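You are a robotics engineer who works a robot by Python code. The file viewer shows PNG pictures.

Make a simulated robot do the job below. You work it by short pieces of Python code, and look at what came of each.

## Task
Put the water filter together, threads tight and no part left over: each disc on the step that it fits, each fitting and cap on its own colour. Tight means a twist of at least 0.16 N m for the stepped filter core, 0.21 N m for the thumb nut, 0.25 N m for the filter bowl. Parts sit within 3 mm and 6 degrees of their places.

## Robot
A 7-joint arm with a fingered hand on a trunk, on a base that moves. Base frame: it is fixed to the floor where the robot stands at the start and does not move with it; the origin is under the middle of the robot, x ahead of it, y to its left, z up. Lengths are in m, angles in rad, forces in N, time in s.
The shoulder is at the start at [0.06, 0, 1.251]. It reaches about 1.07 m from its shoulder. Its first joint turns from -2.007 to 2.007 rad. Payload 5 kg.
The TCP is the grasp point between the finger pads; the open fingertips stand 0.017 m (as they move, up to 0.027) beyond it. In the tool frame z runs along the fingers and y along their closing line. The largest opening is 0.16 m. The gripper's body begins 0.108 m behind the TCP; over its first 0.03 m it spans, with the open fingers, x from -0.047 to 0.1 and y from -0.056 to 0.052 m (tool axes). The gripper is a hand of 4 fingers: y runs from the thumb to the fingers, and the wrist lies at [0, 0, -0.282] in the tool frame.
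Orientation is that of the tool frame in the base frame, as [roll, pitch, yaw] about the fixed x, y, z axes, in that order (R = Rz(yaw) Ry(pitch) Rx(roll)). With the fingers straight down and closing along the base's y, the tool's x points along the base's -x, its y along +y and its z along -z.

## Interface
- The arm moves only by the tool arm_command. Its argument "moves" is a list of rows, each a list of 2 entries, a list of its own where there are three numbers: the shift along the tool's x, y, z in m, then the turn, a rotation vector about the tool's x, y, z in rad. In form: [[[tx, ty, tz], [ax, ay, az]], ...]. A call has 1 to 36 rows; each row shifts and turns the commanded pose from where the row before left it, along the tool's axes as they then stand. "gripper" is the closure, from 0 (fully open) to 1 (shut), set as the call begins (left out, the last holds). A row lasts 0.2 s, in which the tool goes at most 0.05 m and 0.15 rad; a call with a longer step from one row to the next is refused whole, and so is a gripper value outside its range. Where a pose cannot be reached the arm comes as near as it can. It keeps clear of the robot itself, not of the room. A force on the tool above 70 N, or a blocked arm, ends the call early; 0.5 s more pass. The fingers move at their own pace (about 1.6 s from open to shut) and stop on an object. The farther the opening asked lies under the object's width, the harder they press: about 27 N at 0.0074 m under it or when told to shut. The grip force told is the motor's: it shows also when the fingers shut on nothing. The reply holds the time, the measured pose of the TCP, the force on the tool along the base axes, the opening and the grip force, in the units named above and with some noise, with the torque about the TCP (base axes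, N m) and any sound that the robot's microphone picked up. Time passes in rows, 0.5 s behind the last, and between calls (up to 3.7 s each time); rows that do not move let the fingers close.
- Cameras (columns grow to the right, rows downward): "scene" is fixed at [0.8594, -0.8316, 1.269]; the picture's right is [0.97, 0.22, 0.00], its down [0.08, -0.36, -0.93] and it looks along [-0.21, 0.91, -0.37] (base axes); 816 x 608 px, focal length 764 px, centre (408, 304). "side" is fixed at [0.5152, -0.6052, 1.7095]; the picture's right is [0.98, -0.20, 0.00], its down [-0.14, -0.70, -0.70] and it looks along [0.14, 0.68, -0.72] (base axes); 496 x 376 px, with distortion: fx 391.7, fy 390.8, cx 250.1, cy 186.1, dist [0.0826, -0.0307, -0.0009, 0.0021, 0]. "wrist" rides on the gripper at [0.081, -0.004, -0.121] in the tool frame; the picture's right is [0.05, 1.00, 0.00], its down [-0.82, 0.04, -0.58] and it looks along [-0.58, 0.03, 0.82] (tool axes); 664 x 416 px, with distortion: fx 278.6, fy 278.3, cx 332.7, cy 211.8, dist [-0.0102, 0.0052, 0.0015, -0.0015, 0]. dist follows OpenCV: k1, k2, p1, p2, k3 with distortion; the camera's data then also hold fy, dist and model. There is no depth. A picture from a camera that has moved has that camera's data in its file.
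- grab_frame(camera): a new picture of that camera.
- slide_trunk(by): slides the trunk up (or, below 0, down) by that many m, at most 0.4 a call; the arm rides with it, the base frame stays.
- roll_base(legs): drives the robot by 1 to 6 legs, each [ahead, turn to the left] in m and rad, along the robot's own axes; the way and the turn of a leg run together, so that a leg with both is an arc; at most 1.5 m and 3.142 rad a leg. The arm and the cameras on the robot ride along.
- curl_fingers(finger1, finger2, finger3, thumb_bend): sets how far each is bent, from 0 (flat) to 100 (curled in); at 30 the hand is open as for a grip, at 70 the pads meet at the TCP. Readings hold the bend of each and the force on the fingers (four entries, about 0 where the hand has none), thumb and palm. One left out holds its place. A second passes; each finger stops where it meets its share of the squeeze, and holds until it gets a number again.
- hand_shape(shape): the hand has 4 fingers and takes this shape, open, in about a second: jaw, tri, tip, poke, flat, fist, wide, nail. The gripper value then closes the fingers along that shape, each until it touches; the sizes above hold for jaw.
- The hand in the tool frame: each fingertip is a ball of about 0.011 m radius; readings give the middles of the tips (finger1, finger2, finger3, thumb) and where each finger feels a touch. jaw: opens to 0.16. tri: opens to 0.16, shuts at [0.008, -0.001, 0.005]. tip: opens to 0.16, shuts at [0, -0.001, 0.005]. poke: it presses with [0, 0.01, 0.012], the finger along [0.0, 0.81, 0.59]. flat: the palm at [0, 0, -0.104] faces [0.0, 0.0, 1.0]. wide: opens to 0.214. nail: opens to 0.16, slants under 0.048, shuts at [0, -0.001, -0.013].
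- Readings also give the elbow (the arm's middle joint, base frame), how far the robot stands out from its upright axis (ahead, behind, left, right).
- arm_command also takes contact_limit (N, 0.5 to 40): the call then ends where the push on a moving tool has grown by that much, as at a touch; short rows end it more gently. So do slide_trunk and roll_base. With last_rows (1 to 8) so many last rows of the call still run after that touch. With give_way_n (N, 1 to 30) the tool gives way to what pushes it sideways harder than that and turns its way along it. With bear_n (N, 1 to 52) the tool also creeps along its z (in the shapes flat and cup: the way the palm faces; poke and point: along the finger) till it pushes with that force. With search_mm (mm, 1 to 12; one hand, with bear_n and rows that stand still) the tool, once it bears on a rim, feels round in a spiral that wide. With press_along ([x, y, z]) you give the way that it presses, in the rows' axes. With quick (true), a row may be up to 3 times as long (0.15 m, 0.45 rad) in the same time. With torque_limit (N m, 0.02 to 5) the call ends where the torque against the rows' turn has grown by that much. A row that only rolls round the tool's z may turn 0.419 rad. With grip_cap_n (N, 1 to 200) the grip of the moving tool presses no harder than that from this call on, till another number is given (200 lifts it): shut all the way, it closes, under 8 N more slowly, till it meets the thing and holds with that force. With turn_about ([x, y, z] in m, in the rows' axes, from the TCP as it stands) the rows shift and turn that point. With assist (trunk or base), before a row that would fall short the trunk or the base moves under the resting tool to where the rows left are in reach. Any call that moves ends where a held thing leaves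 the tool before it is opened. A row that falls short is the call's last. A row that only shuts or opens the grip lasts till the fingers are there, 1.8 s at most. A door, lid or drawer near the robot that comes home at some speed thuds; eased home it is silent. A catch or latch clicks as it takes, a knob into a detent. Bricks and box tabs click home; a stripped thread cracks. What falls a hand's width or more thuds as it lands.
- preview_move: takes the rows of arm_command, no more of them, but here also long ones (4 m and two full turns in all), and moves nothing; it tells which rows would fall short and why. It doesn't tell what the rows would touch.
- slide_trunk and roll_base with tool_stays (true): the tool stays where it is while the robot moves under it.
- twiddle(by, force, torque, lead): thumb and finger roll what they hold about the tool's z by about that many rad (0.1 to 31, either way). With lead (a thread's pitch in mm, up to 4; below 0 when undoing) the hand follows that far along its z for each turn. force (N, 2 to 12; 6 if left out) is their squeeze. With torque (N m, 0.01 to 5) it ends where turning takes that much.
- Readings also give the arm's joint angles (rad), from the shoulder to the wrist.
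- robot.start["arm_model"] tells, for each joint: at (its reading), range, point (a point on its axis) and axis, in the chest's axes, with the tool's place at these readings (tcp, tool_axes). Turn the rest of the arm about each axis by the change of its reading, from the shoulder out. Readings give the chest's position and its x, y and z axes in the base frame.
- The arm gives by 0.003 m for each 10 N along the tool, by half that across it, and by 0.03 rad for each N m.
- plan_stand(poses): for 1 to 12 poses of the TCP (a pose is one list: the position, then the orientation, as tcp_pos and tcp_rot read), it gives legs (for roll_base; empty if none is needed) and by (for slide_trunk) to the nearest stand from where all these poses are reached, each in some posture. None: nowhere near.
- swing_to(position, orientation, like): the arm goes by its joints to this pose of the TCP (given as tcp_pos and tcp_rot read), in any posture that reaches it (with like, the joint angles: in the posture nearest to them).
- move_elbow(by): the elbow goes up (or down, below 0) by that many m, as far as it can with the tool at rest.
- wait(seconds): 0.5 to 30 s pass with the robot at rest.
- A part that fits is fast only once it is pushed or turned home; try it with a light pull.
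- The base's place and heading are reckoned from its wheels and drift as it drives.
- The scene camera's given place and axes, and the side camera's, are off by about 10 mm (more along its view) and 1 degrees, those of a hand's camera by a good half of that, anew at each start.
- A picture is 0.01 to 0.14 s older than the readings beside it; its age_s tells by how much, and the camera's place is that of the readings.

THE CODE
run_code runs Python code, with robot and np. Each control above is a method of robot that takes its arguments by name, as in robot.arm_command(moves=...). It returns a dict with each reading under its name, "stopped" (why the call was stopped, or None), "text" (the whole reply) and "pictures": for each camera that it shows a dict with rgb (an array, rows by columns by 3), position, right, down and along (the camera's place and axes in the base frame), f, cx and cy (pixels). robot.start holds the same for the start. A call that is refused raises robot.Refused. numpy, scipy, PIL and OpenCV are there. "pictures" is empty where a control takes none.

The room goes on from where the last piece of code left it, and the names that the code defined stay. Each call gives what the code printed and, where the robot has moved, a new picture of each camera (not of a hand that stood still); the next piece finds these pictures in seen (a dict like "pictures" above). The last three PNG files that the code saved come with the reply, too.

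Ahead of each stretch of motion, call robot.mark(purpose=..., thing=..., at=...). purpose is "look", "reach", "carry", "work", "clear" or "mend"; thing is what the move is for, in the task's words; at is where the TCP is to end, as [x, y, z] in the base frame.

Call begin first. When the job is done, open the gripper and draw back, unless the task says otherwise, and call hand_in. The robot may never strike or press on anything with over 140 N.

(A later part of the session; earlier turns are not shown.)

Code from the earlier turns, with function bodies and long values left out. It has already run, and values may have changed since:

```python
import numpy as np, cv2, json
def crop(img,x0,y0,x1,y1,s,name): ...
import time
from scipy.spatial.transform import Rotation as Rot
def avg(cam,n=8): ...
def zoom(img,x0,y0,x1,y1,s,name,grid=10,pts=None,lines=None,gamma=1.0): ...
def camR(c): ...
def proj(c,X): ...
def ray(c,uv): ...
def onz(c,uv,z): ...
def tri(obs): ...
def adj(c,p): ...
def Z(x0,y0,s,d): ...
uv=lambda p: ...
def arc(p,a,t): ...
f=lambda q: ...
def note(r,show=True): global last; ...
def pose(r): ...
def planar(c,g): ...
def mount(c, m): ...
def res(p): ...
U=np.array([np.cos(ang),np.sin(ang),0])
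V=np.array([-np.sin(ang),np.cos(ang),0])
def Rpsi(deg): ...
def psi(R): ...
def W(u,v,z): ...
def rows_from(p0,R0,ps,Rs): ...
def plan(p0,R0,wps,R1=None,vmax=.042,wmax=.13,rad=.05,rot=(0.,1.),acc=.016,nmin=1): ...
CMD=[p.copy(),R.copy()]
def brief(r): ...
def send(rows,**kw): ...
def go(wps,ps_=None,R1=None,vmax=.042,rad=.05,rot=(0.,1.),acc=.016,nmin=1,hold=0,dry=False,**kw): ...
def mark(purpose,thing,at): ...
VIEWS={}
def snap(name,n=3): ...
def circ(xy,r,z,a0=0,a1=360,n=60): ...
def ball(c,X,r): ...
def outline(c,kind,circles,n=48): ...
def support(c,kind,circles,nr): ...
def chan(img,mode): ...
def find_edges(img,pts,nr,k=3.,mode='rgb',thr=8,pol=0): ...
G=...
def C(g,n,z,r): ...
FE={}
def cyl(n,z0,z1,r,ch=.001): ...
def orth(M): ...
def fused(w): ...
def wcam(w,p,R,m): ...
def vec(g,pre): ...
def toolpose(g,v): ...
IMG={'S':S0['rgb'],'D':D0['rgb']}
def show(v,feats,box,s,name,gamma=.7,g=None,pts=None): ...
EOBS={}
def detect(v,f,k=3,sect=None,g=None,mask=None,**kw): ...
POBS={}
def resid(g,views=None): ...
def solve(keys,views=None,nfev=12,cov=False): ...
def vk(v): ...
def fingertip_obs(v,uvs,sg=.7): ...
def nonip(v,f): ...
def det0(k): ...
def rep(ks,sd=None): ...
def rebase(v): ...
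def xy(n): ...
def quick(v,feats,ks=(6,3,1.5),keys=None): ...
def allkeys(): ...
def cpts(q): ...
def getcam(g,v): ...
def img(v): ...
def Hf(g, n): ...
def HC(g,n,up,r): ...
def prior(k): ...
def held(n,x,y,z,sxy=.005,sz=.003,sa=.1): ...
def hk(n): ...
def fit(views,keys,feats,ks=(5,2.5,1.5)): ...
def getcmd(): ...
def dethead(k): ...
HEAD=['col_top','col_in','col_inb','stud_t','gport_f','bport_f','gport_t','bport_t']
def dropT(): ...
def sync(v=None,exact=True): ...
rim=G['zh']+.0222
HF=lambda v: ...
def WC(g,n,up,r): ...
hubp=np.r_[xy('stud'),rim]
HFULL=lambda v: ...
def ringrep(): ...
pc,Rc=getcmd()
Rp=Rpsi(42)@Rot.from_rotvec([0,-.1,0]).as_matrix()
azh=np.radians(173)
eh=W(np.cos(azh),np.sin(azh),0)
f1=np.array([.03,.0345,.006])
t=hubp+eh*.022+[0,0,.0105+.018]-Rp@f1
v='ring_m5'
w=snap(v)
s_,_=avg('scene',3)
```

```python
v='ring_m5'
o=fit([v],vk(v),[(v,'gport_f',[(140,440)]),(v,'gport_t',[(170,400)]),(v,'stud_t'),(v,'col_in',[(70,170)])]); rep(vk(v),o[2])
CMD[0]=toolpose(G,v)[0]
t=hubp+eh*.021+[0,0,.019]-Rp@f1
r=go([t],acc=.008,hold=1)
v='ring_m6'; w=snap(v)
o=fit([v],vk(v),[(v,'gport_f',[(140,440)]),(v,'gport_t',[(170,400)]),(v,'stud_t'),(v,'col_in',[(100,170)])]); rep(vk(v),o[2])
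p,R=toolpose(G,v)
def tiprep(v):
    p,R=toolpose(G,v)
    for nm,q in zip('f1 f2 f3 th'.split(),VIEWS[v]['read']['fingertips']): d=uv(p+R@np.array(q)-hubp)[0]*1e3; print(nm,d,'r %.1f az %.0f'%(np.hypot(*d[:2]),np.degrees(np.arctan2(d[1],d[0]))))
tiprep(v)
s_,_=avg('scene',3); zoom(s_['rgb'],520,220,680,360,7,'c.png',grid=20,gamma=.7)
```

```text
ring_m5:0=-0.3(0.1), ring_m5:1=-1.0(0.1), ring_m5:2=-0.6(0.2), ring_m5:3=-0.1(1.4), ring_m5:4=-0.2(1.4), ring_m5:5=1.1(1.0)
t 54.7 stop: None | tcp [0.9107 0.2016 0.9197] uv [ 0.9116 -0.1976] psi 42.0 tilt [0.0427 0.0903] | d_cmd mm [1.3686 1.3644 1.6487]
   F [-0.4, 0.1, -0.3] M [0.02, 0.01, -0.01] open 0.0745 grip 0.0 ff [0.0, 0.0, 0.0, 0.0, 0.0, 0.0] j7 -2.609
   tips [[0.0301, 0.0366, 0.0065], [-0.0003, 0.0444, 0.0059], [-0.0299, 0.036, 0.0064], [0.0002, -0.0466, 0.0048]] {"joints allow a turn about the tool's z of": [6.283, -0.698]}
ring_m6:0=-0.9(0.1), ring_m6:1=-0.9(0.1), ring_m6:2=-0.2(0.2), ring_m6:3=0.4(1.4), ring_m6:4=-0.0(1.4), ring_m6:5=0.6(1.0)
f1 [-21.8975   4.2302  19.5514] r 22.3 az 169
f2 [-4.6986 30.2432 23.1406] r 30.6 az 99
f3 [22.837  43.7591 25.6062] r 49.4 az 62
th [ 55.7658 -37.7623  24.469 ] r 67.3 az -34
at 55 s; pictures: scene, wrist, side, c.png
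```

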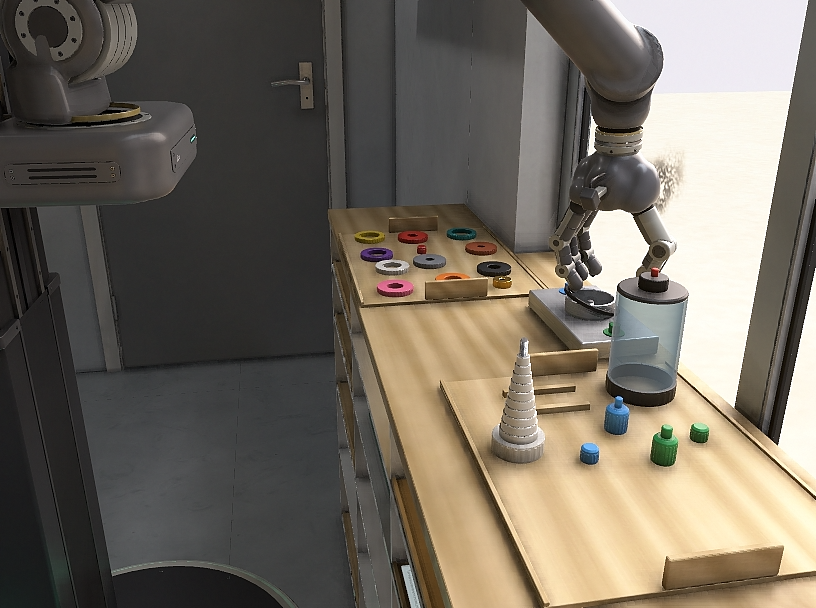

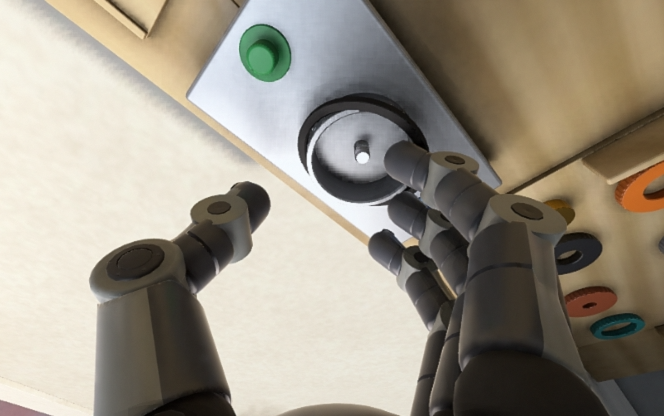

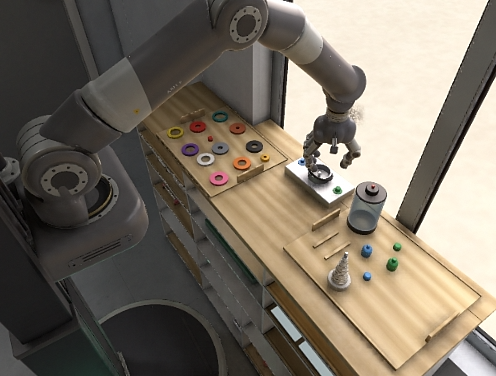

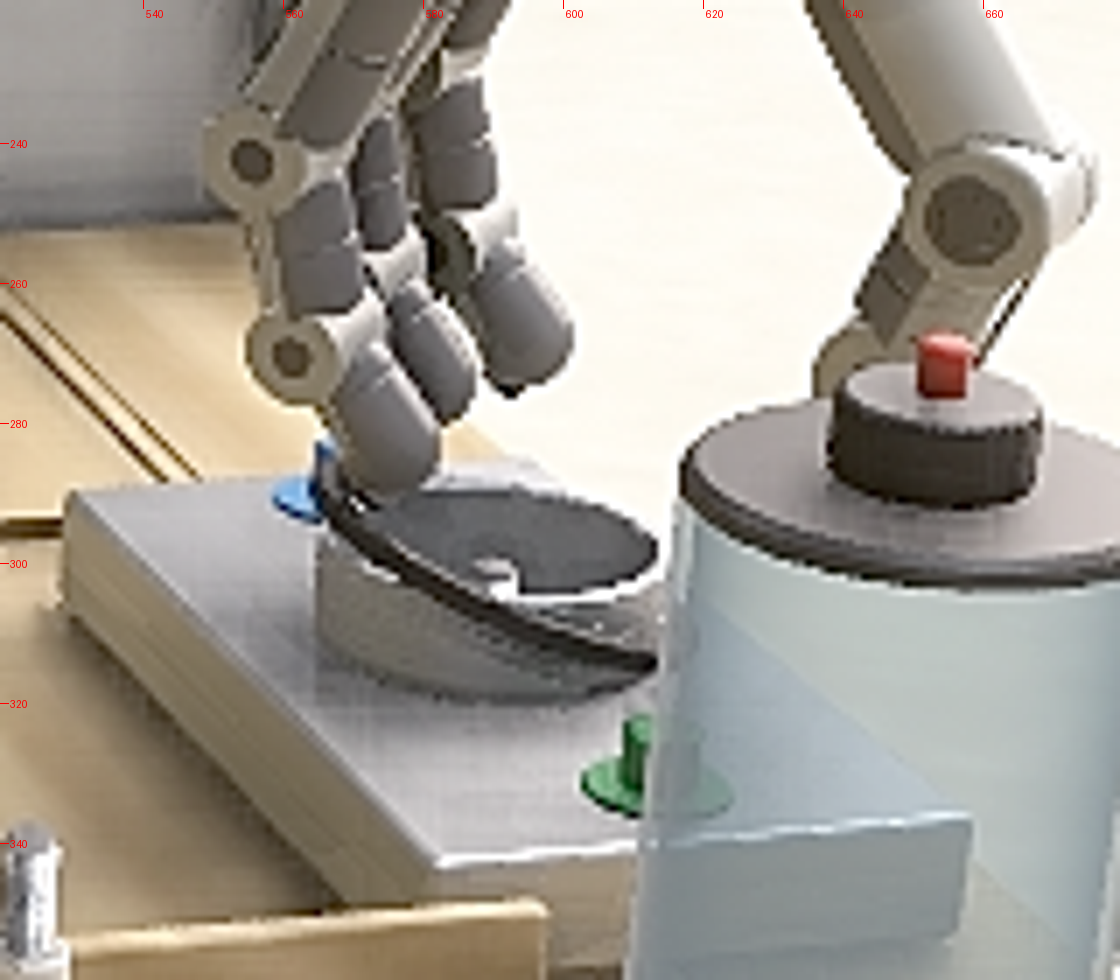

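```python
CMD[0]=toolpose(G,'ring_m6')[0]; f1=np.array(VIEWS['ring_m6']['read']['fingertips'][0])
ps=[hubp+eh*a*1e-3+[0,0,b*1e-3]-CMD[1]@f1 for a,b in((22,16),(22.5,13),(24,11.3),(26,10.7),(28,10.6),(30.5,10.6))]
r=send(rows_from(CMD[0],CMD[1],ps,[CMD[1]]*len(ps)),contact_limit=3)
v='ring_m7'; w=snap(v)
o=fit([v],vk(v),[(v,'gport_f',[(140,440)]),(v,'gport_t',[(170,400)]),(v,'stud_t'),(v,'col_in',[(100,170)])]); rep(vk(v),o[2]); tiprep(v)
zoom(w['rgb'],260,70,460,230,6,'b.png',gamma=.6)
s_,_=avg('scene',3); zoom(s_['rgb'],520,220,680,360,7,'c.png',grid=20,gamma=.7)
```

```text
t 56.8 stop: stopped in row 6: the force on the tool changed by as much as was asked; the commanded pose now lies on the row's line, as far along as the tool got | tcp [0.9041 0.1983 0.913 ] uv [ 0.9042 -0.1978] psi 42.0 tilt [0.0445 0.0895] | d_cmd mm [1.8697 1.7393 2.8412]
   F [3.1, 0.4, 2.0] M [-0.03, 0.05, 0.0] open 0.0736 grip 1.8 ff [3.7, 0.0, 0.1, 0.0, 0.0, 0.0] j7 -2.601
   tips [[0.029, 0.0361, 0.0072], [-0.0003, 0.0444, 0.0059], [-0.0299, 0.036, 0.0064], [0.0002, -0.0466, 0.0048]] {'touch': [[0.0369, 0.0401, 0.0163], None, None, None], "joints allow a turn about the tool's z of": [6.283, -0.698], 'stopped in row 6': "the force on the tool changed by as much as was asked; the commanded pose now lies on the row's line, as far along as the tool got"}
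ring_m7:0=-0.1(0.1), ring_m7:1=-1.2(0.1), ring_m7:2=-0.6(0.2), ring_m7:3=0.3(1.4), ring_m7:4=-0.3(1.4), ring_m7:5=0.5(1.0)
f1 [-26.9144   3.6177  11.5024] r 27.2 az 172
f2 [-10.9115  29.2203  15.6838] r 31.2 az 110
f3 [16.6262 42.7259 18.1825] r 45.8 az 69
th [ 49.521  -38.8106  17.1555] r 62.9 az -38
at 57 s; pictures: scene, wrist, side, b.png, c.png
```

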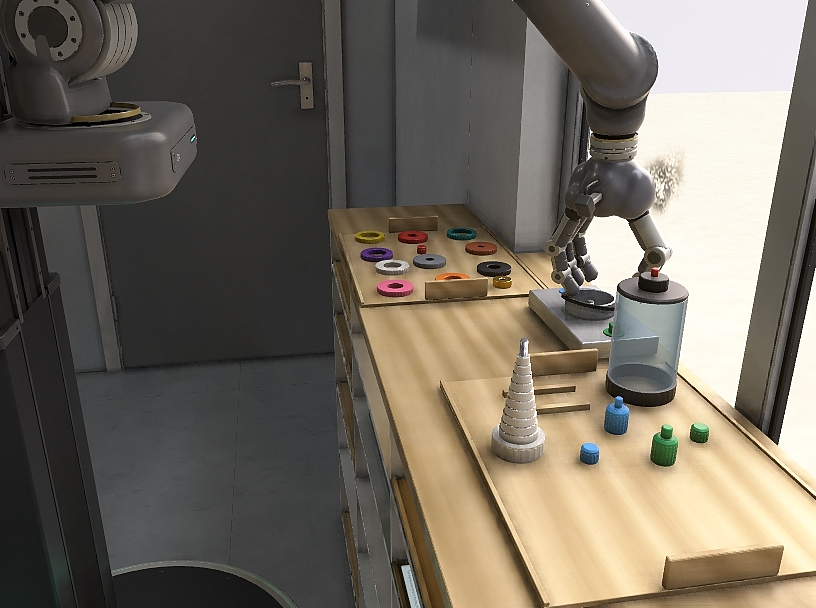

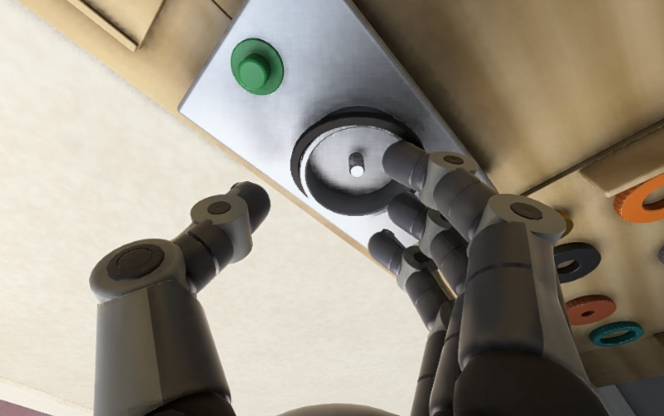

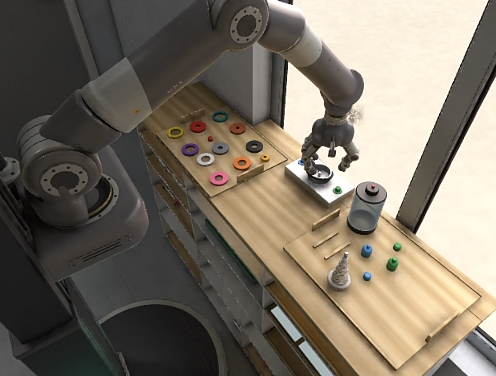

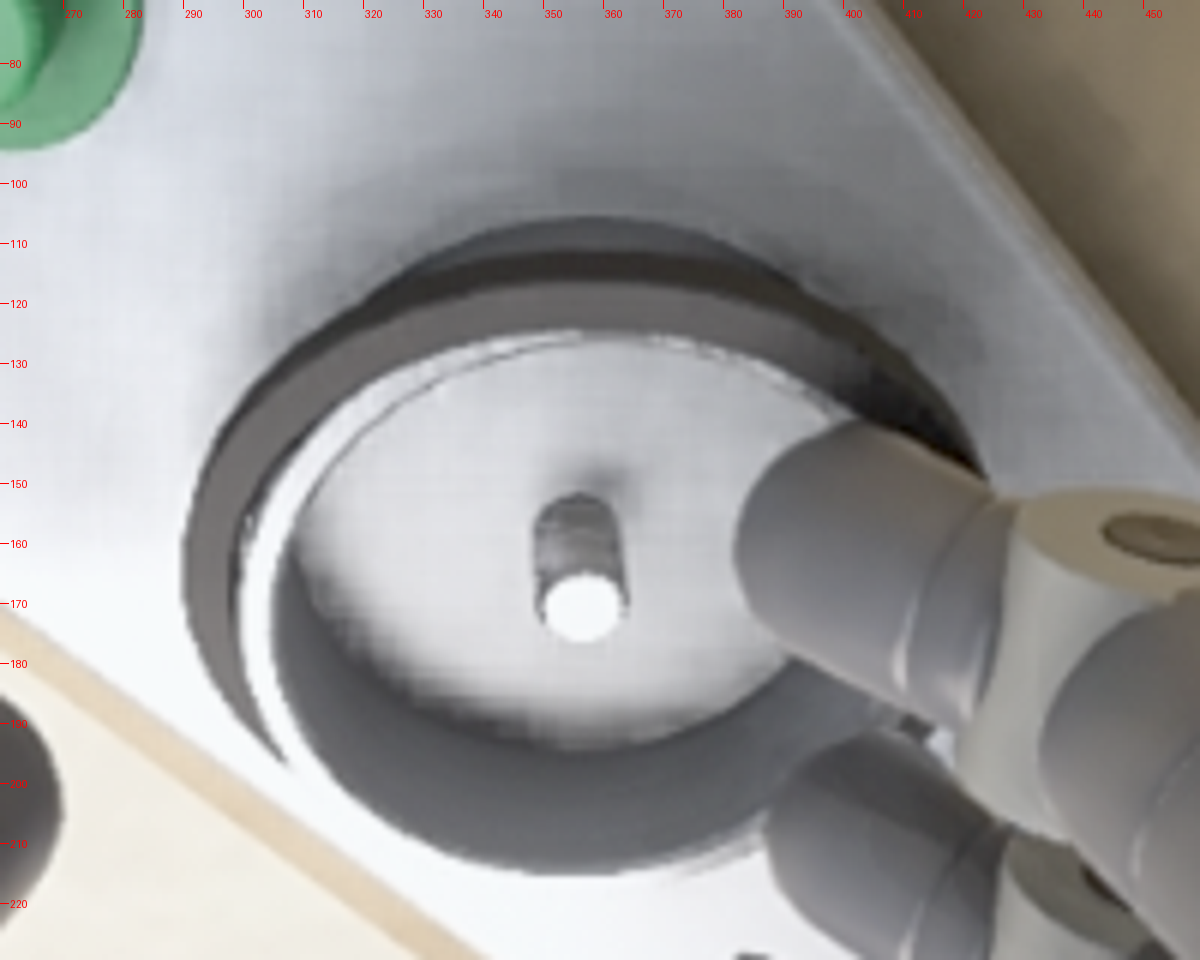

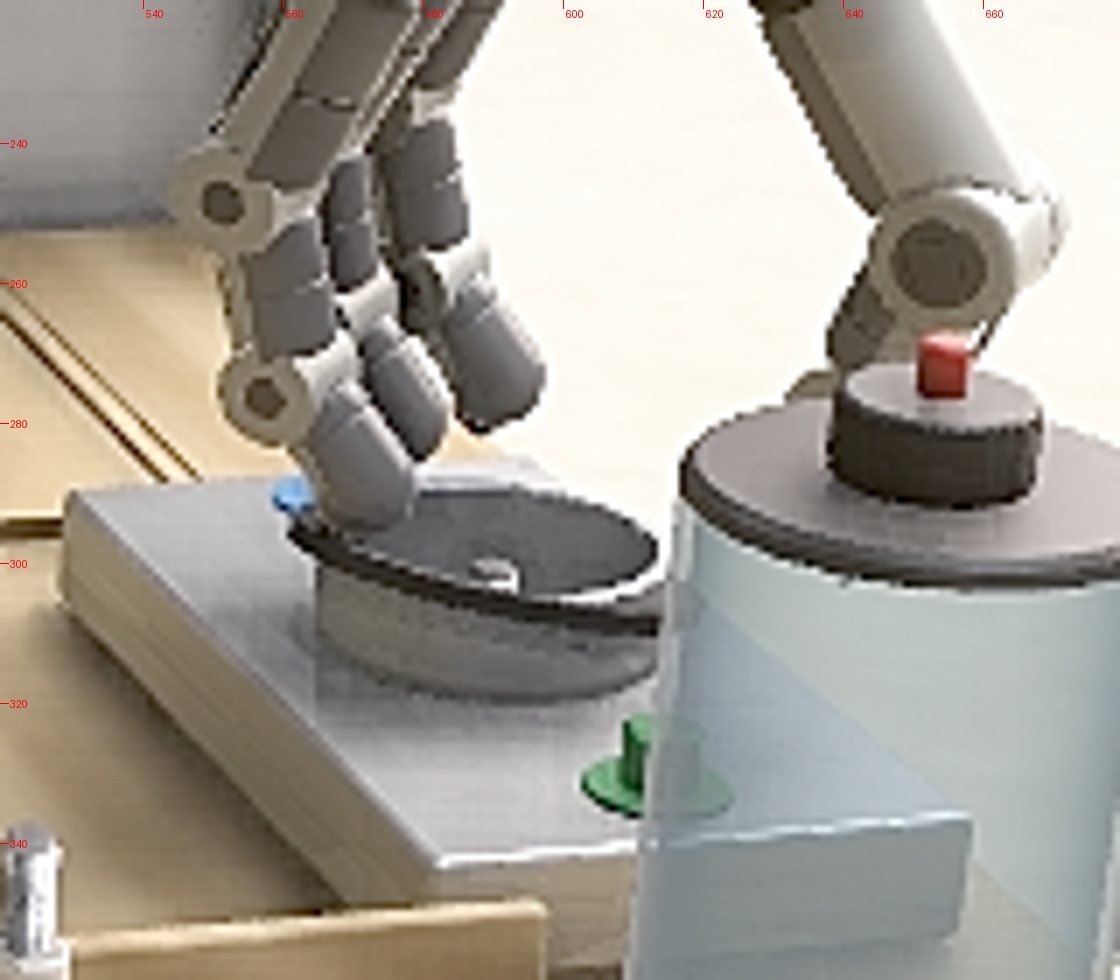

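```python
v='ring_m7'; IMG['S_m7']=s_['rgb']
G['wr_a'],G['wr_b']=(V*.15)[:2]; G['wr_z']=rim-.006; G['wr_x'],G['wr_y']=xy('stud')
FE['wr_top']=('hull',lambda g:[WC(g,'wr',g['ring_h'],g['ring_ro'])],dict(mode='rgb',pol=-1))
o=fit([v,'S_m7'],hk('wr'),[(v,'wr_o',[(150,230),(310,330)]),(v,'wr_i',[(215,300)],dict(pol=-1)),('S_m7','wr_o',[(95,170)])],ks=(4,2,1.5)); rep(hk('wr'),o[2])
show(v,['wr_o','wr_i','col_top'],(260,70,460,230),6,'a.png');show('S_m7',['wr_o','wr_i','col_top'],(540,260,640,340),10,'b.png')
ringrep()
```

```text
wr_x=886.1(0.1), wr_y=194.5(0.1), wr_z=882.1(0.5), wr_a=-169.5(12.0), wr_b=131.6(4.9)
normal [[0.1889 0.0982 0.9771]] centre [[ 0.4681  0.9592 -8.0251]]
az -24 r 35.4 z -12.7 | az -6 r 35.5 z -14.3 | az 12 r 35.6 z -15.3 | az 30 r 35.7 z -15.6 | az 48 r 36.0 z -15.2 | az 66 r 36.2 z -14.0 | az 83 r 36.4 z -12.3 | az 101 r 36.5 z -10.1 | az 118 r 36.3 z -7.8 | az 135 r 35.9 z -5.4 | az 153 r 35.4 z -3.4 | az 171 r 34.8 z -1.7 | az -170 r 34.3 z -0.7 | az -152 r 34.0 z -0.4 | az -133 r 33.9 z -0.9 | az -114 r 34.1 z -2.0 | az -95 r 34.4 z -3.8 | az -77 r 34.8 z -5.9 | az -59 r 35.1 z -8.3 | az -41 r 35.3 z -10.6 |
at 57 s; pictures: a.png, b.png
```

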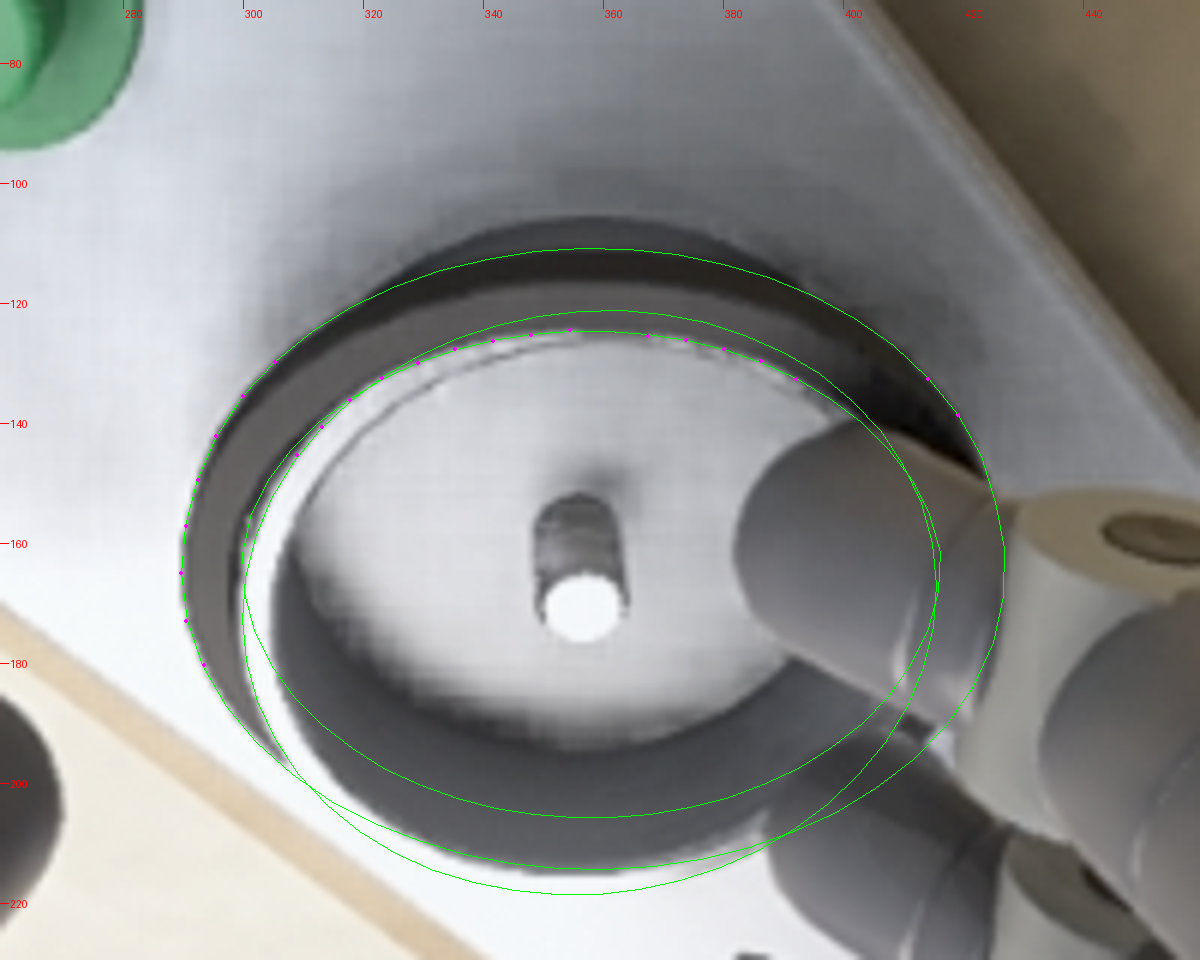

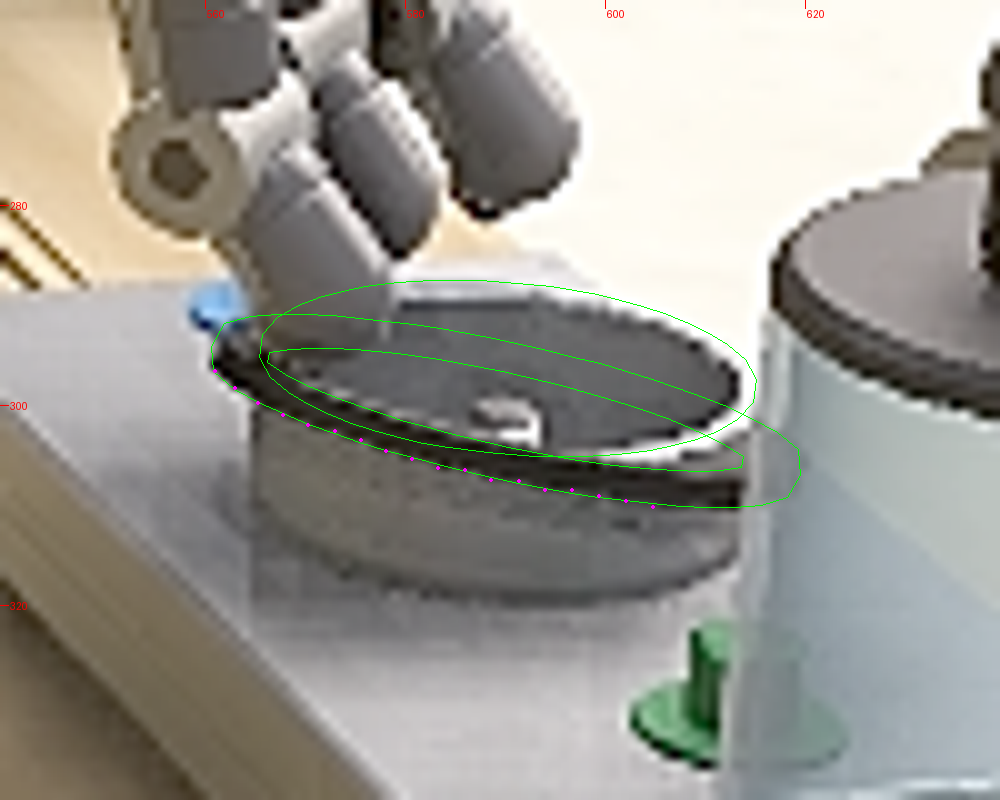

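```python
pc,Rc=getcmd(); CMD[0]=toolpose(G,'ring_m7')[0]; CMD[1]=Rc
Rp=Rpsi(68)
t=hubp+W(.0005,.0005,.006+.011+.007)
r=go([CMD[0]+[0,0,.009],t],R1=Rp,acc=.008,rad=.01,rot=(.25,1))
v='ring_m8'; w=snap(v)
o=fit([v],vk(v),[(v,'gport_f',[(140,440)]),(v,'stud_t'),(v,'col_in',[(60,170)])]); rep(vk(v),o[2]); tiprep(v)
show(v,HEAD,(160,20,480,280),4,'b.png')
s_,_=avg('scene',3); zoom(s_['rgb'],520,220,680,360,7,'c.png',grid=20,gamma=.7)
```

```text
t 58.9 stop: None | tcp [0.8855 0.1953 0.9131] uv [ 0.8861 -0.1928] psi 68.1 tilt [0.0044 0.0032] | d_cmd mm [-0.8274  1.2407 -0.9863]
   F [0.2, 0.4, 0.5] M [0.0, -0.04, -0.02] open 0.0736 grip 0.0 ff [0.1, 0.1, 0.1, 0.0, 0.0, 0.1] j7 -2.897
   tips [[0.0295, 0.0356, 0.0058], [-0.0003, 0.0444, 0.0059], [-0.0299, 0.036, 0.0064], [0.0002, -0.0466, 0.0048]] {"joints allow a turn about the tool's z of": [6.283, -0.349]}
ring_m8:0=0.5(0.1), ring_m8:1=-0.9(0.1), ring_m8:2=-0.8(0.2), ring_m8:3=-0.2(1.4), ring_m8:4=-0.4(1.5), ring_m8:5=2.1(1.1)
f1 [-44.6494 -13.0357  15.7152] r 46.5 az -164
f2 [-41.7437  17.9004  15.6317] r 45.4 az 157
f3 [-22.9429  42.2585  15.2087] r 48.1 az 118
th [ 42.5477 -16.3837  17.0531] r 45.6 az -21
at 59 s; pictures: scene, wrist, side, b.png, c.png
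```

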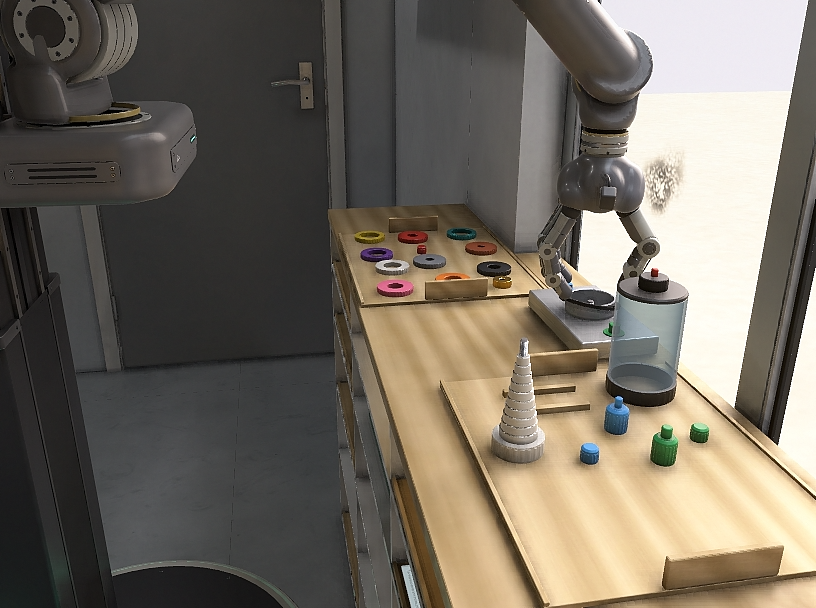

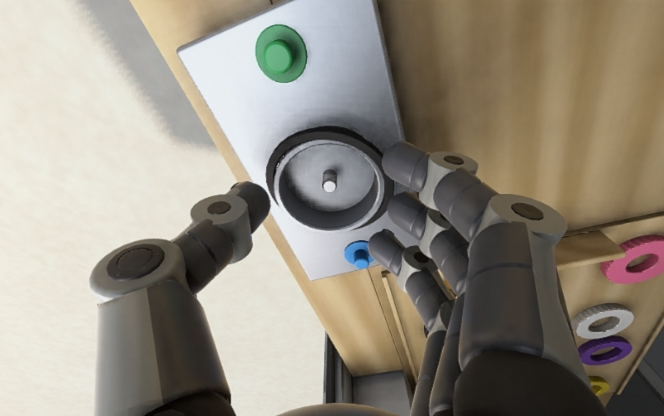

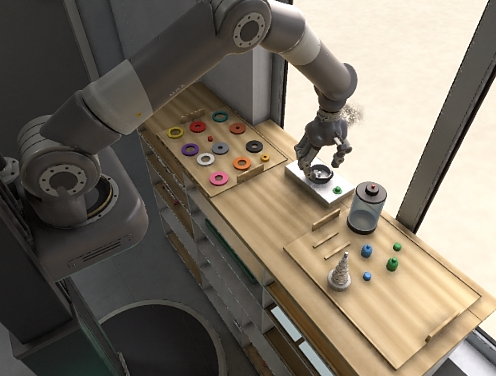

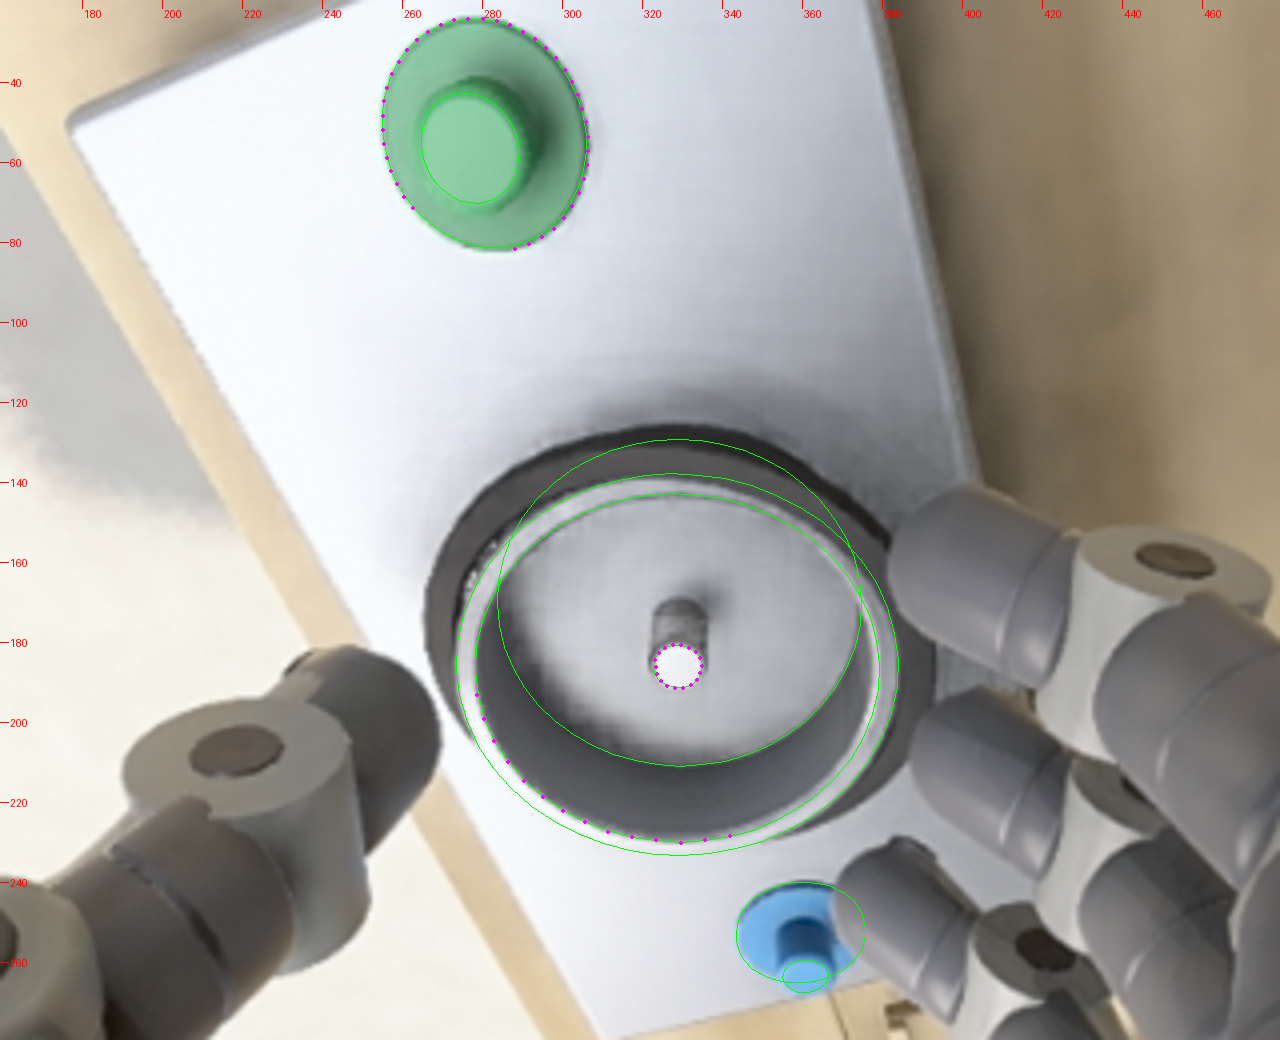

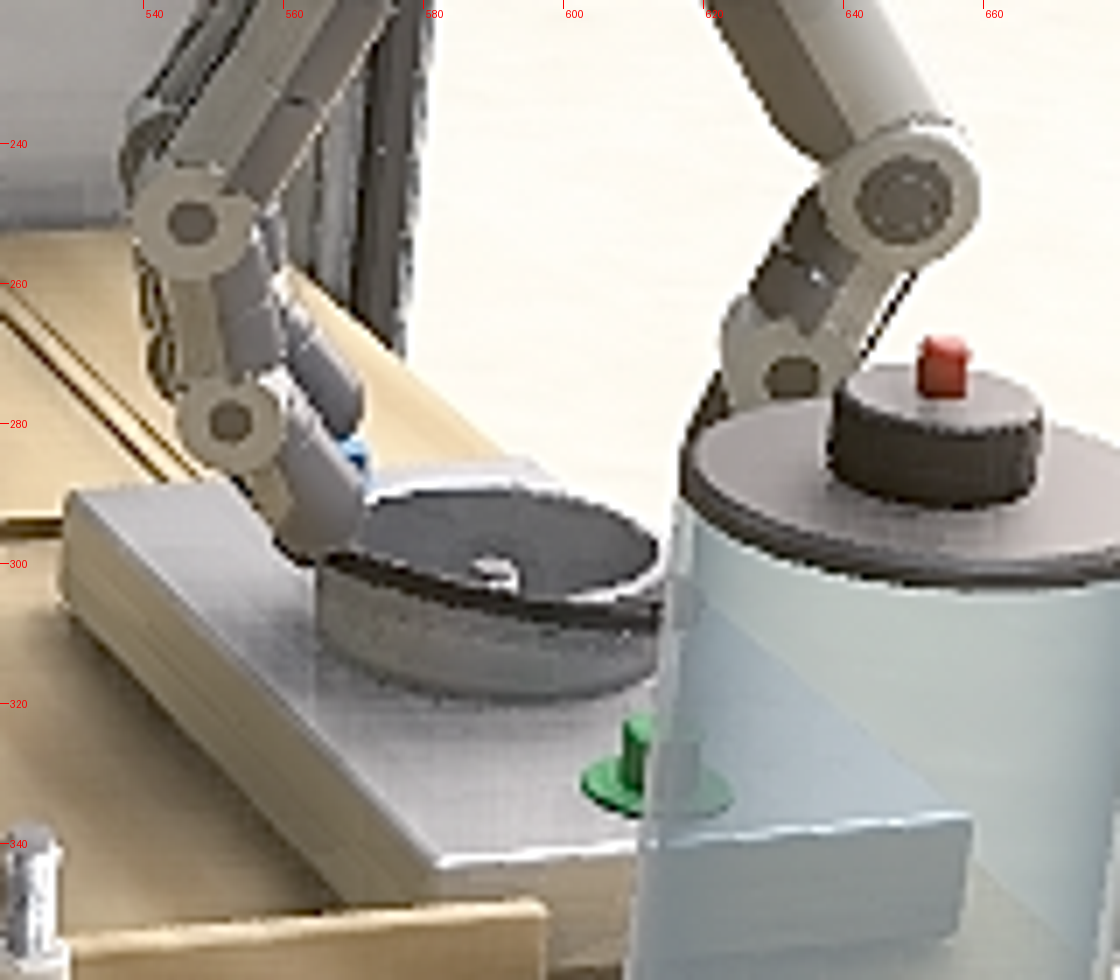

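```python
CMD[0]=toolpose(G,'ring_m8')[0]
t=CMD[0]+W(0,-.0006,-.027)
mark('mend','sealing ring',t)
r=go([t],vmax=.004,acc=.004,contact_limit=8)
v='ring_m9'; w=snap(v)
o=fit([v],vk(v),[(v,'gport_f',[(140,440)]),(v,'stud_t'),(v,'col_in',[(60,170)])]); rep(vk(v),o[2]); tiprep(v)
show(v,HEAD,(160,20,480,280),4,'b.png')
s_,_=avg('scene',3); zoom(s_['rgb'],520,220,680,360,7,'c.png',grid=20,gamma=.7)
```

```text
t 60.5 stop: stopped in row 6: the force on the tool changed by as much as was asked; the commanded pose now lies on the row's line, as far along as the tool got | tcp [0.8855 0.1939 0.9024] uv [ 0.8855 -0.1941] psi 68.0 tilt [0.0024 0.0031] | d_cmd mm [ 0.2333  0.3071 17.6254]
   F [-1.7, -0.8, 6.0] M [-0.01, 0.1, -0.01] open 0.0743 grip 3.4 ff [1.5, 3.1, 0.1, 0.1, 1.6, 0.0] j7 -2.89
   tips [[0.0295, 0.0376, 0.0068], [0.0005, 0.0442, 0.0072], [-0.0299, 0.036, 0.0064], [-0.0004, -0.0467, 0.0058]] {'touch': [[0.0234, 0.0313, 0.0095], [0.001, 0.0406, 0.0148], None, [0.0021, -0.0421, 0.0154]], "joints allow a turn about the tool's z of": [6.283, -0.349], 'stopped in row 6': "the force on the tool changed by as much as was asked; the commanded pose now lies on the row's line, as far along as the tool got"}
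ring_m9:0=0.0(0.1), ring_m9:1=-0.1(0.1), ring_m9:2=-0.6(0.1), ring_m9:3=-0.1(1.4), ring_m9:4=-0.4(1.5), ring_m9:5=2.2(1.1)
f1 [-46.6993 -12.1689   4.6505] r 48.3 az -165
f2 [-41.9844  17.1969   4.2749] r 45.4 az 158
f3 [-23.0218  42.3309   5.1368] r 48.2 az 119
th [ 42.6639 -15.9333   5.8952] r 45.5 az -20
at 60 s; pictures: scene, wrist, side, b.png, c.png
```

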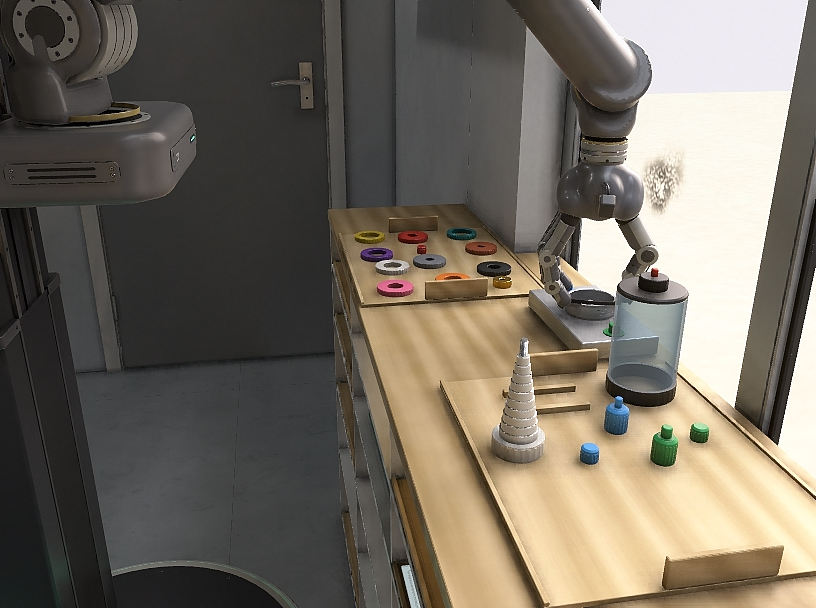

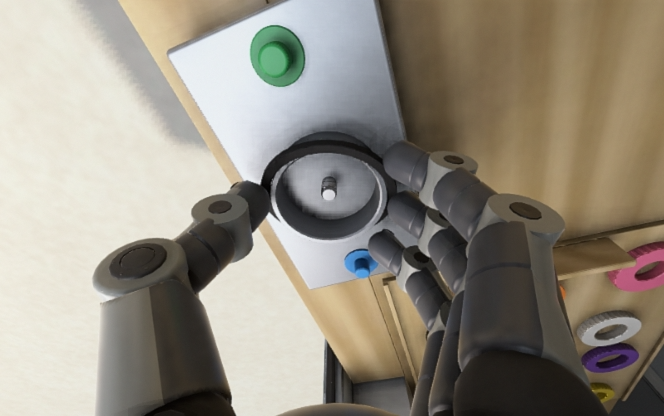

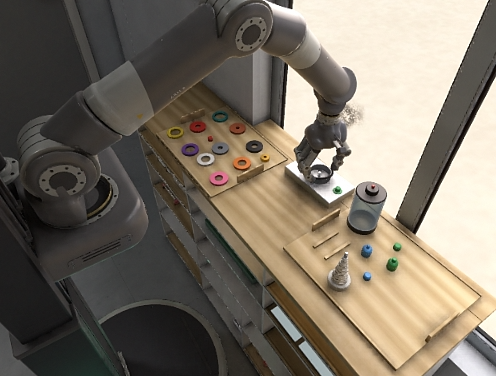

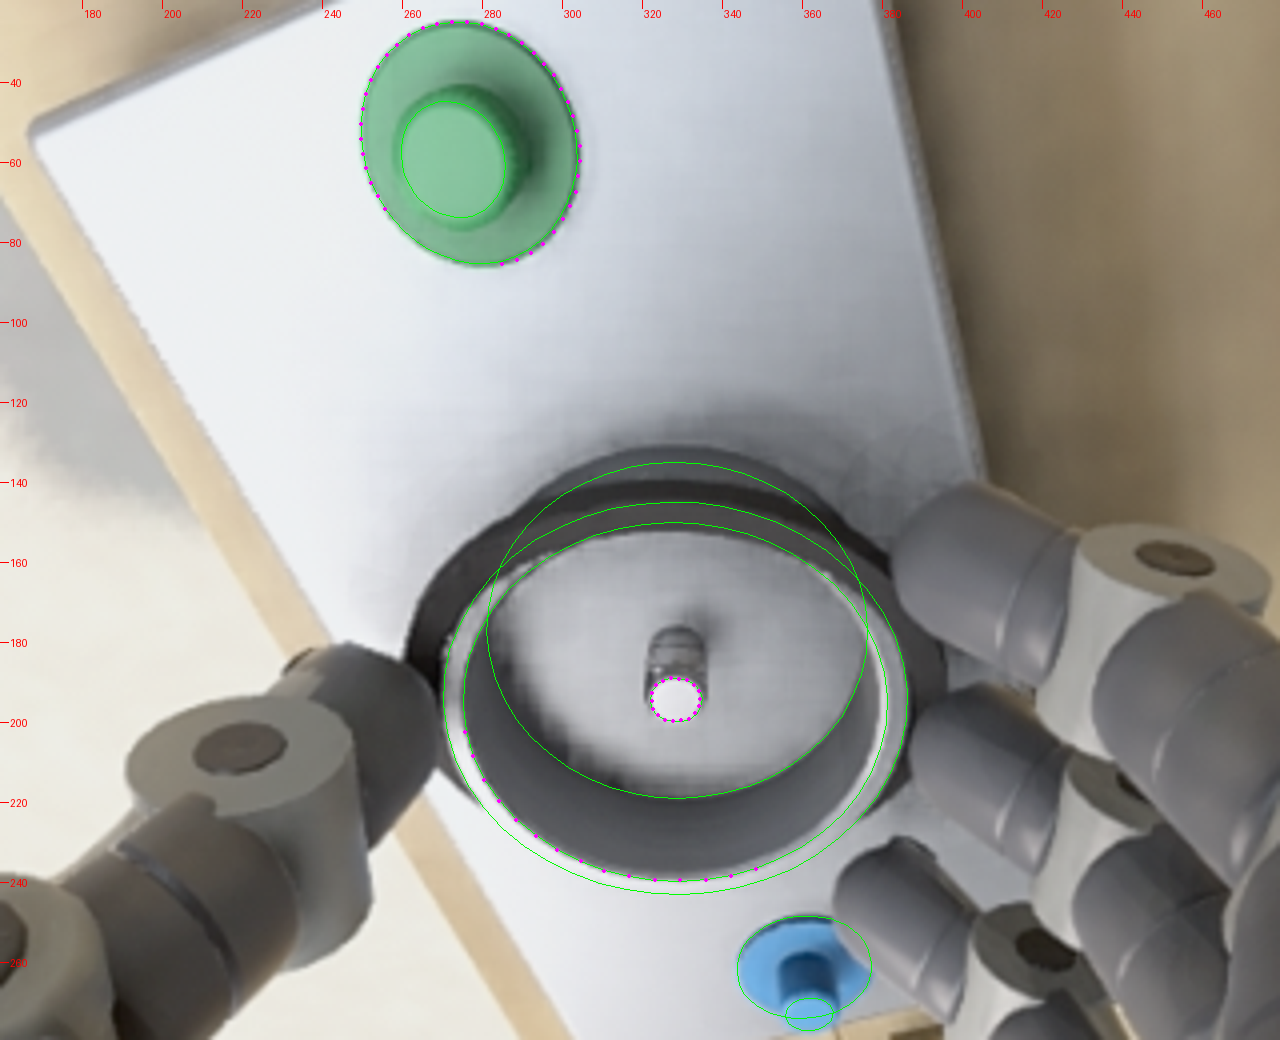

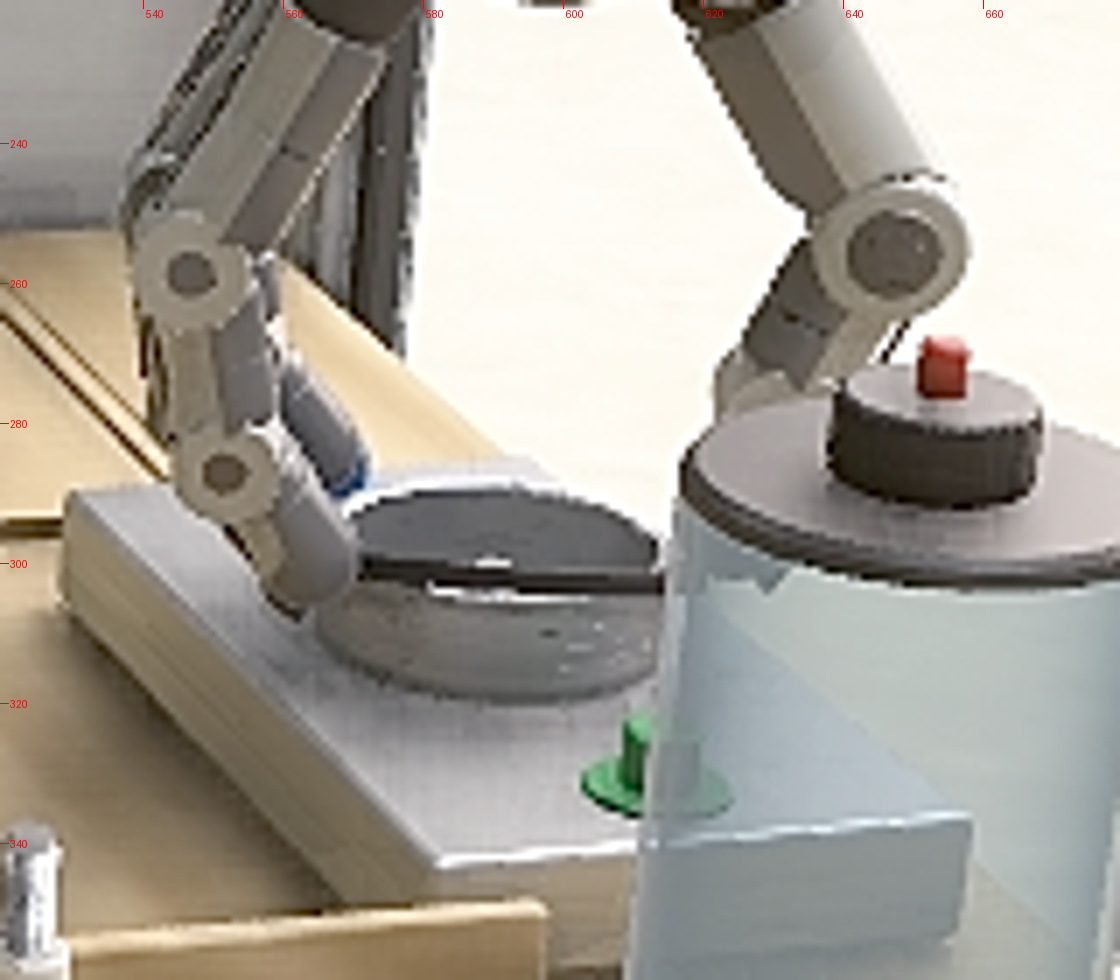

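```python
IMG['S_m9']=s_['rgb']
def fixview(v,feats):
    for f,*a in feats: detect(v,f,1.5,a[0] if a else None,**(a[1] if len(a)>1 else {}))
for k in[k for k in EOBS if k[1] in('gport_t','bport_t','col_in','col_inb','col_top','collar') and k[0] in('S',)]: del EOBS[k]
for k in[k for k in EOBS if k[1]=='bport_t']: del EOBS[k]
for k in[k for k in POBS if k[1] in('bport','gport','stud')]: POBS[k]=(POBS[k][0],1.5)
fixview('ring_m8',[('col_top',[(100,330)],dict(pol=-1)),('bport_f',[(90,300)])])
fixview('ring_p3',[('col_top',[(200,330)],dict(pol=-1)),('col_in',[(-20,40),(100,170)])])
fixview('ring_p2',[('col_top',[(220,400)],dict(pol=-1)),('col_in',[(-20,40)])])
fixview('ring_m2',[('col_inb',[(10,60),(120,180)])])
fixview('ring_m0',[('col_top',[(150,410)],dict(pol=-1)),('col_inb',[(-10,60)])])
t0=time.time(); cst,n,sd=solve(allkeys(),nfev=4); print(cst,n,time.time()-t0)
rep('zt zh stud_x stud_y gport_x gport_y bport_x bport_y col_r col_ri col_h stud_r stud_H port_R port_t port_H gp_r ring_ri ring_ro ring_h bowl_r'.split()+['m%d'%i for i in range(6)],sd)
for v in VIEWS:
    if any(o[0]==v for o in EOBS): print(v,vec(G,v+':')*1e3)
```

```text
494.16846720677165 4380 19.60402774810791
zt=846.5(0.3), zh=868.0(0.4), stud_x=886.0(0.3), stud_y=194.5(0.4), gport_x=919.3(0.3), gport_y=124.5(0.3), bport_x=853.1(0.3), bport_y=265.9(0.5), col_r=34.5(0.1), col_ri=31.5(0.1), col_h=22.7(0.1), stud_r=3.9(0.0), stud_H=16.7(0.1), port_R=13.8(0.0), port_t=1.1(0.1), port_H=13.6(0.1), gp_r=6.5(0.0), ring_ri=35.7(0.1), ring_ro=41.4(0.1), ring_h=3.5(0.1), bowl_r=40.1(0.1), m0=0.4(0.3), m1=-3.8(0.3), m2=-11.6(0.3), m3=0.8(0.9), m4=3.6(1.0), m5=-2.4(1.0)
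W1 [-0.5982  0.1874  0.3472 -0.8889 -0.2404 -1.084 ]
ring_h [ 0.3578  0.0105 -0.2185 -0.6013 -0.144  -0.5717]
ring_l [ 0.2345 -0.4315 -1.1178 -0.2531  0.2411 -0.3836]
ring_c [-0.288  -0.2976  0.3982  0.2535  0.6091 -0.6802]
ring_t [-0.3388  0.795  -0.0638  0.5106  0.7382 -1.2682]
ring_u [ 0.2079  0.5739 -0.0434 -0.1643  0.4821  0.0467]
ring_n0 [-0.4019 -0.0841 -0.1928 -0.3129  0.2798  0.6085]
ring_n1 [ 0.5337 -0.0382  0.1575  0.4855 -0.1277  0.5105]
ring_p0 [ 0.0346  0.3266  0.4028  0.6939 -0.7157  1.835 ]
ring_p1 [ 0.7283 -0.18   -0.2058  0.6471  0.3894 -0.5434]
ring_p2 [ 0.3656 -0.2949  0.6725  0.8393  0.4654  0.5641]
ring_p3 [ 0.6179  0.7045 -0.1481  0.3262  0.9737 -0.5762]
ring_m0 [-0.1172 -0.6851  0.3325 -0.8028 -0.7825 -1.1442]
ring_m1 [-0.315  -0.1936 -0.0946 -0.7959 -0.7216 -0.5906]
ring_m2 [-0.3266 -0.3422 -0.0612  3.1383  0.9303 -1.0266]
ring_m5 [-0.2736 -0.1478 -0.0814 -0.2944  0.1034  0.9362]
ring_m6 [-0.8813  0.0205  0.1834  0.4244  0.231   0.3706]
ring_m7 [-0.0845 -0.2648 -0.2956  0.2867 -0.1665  0.5645]
ring_m8 [ 0.6249 -0.1705 -0.1587 -0.0323 -1.283   0.451 ]
ring_m9 [ 0.0338  0.5954  0.0333 -0.0439 -0.4008  2.0014]
at 60 s; pictures: none, as the robot has not moved
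```

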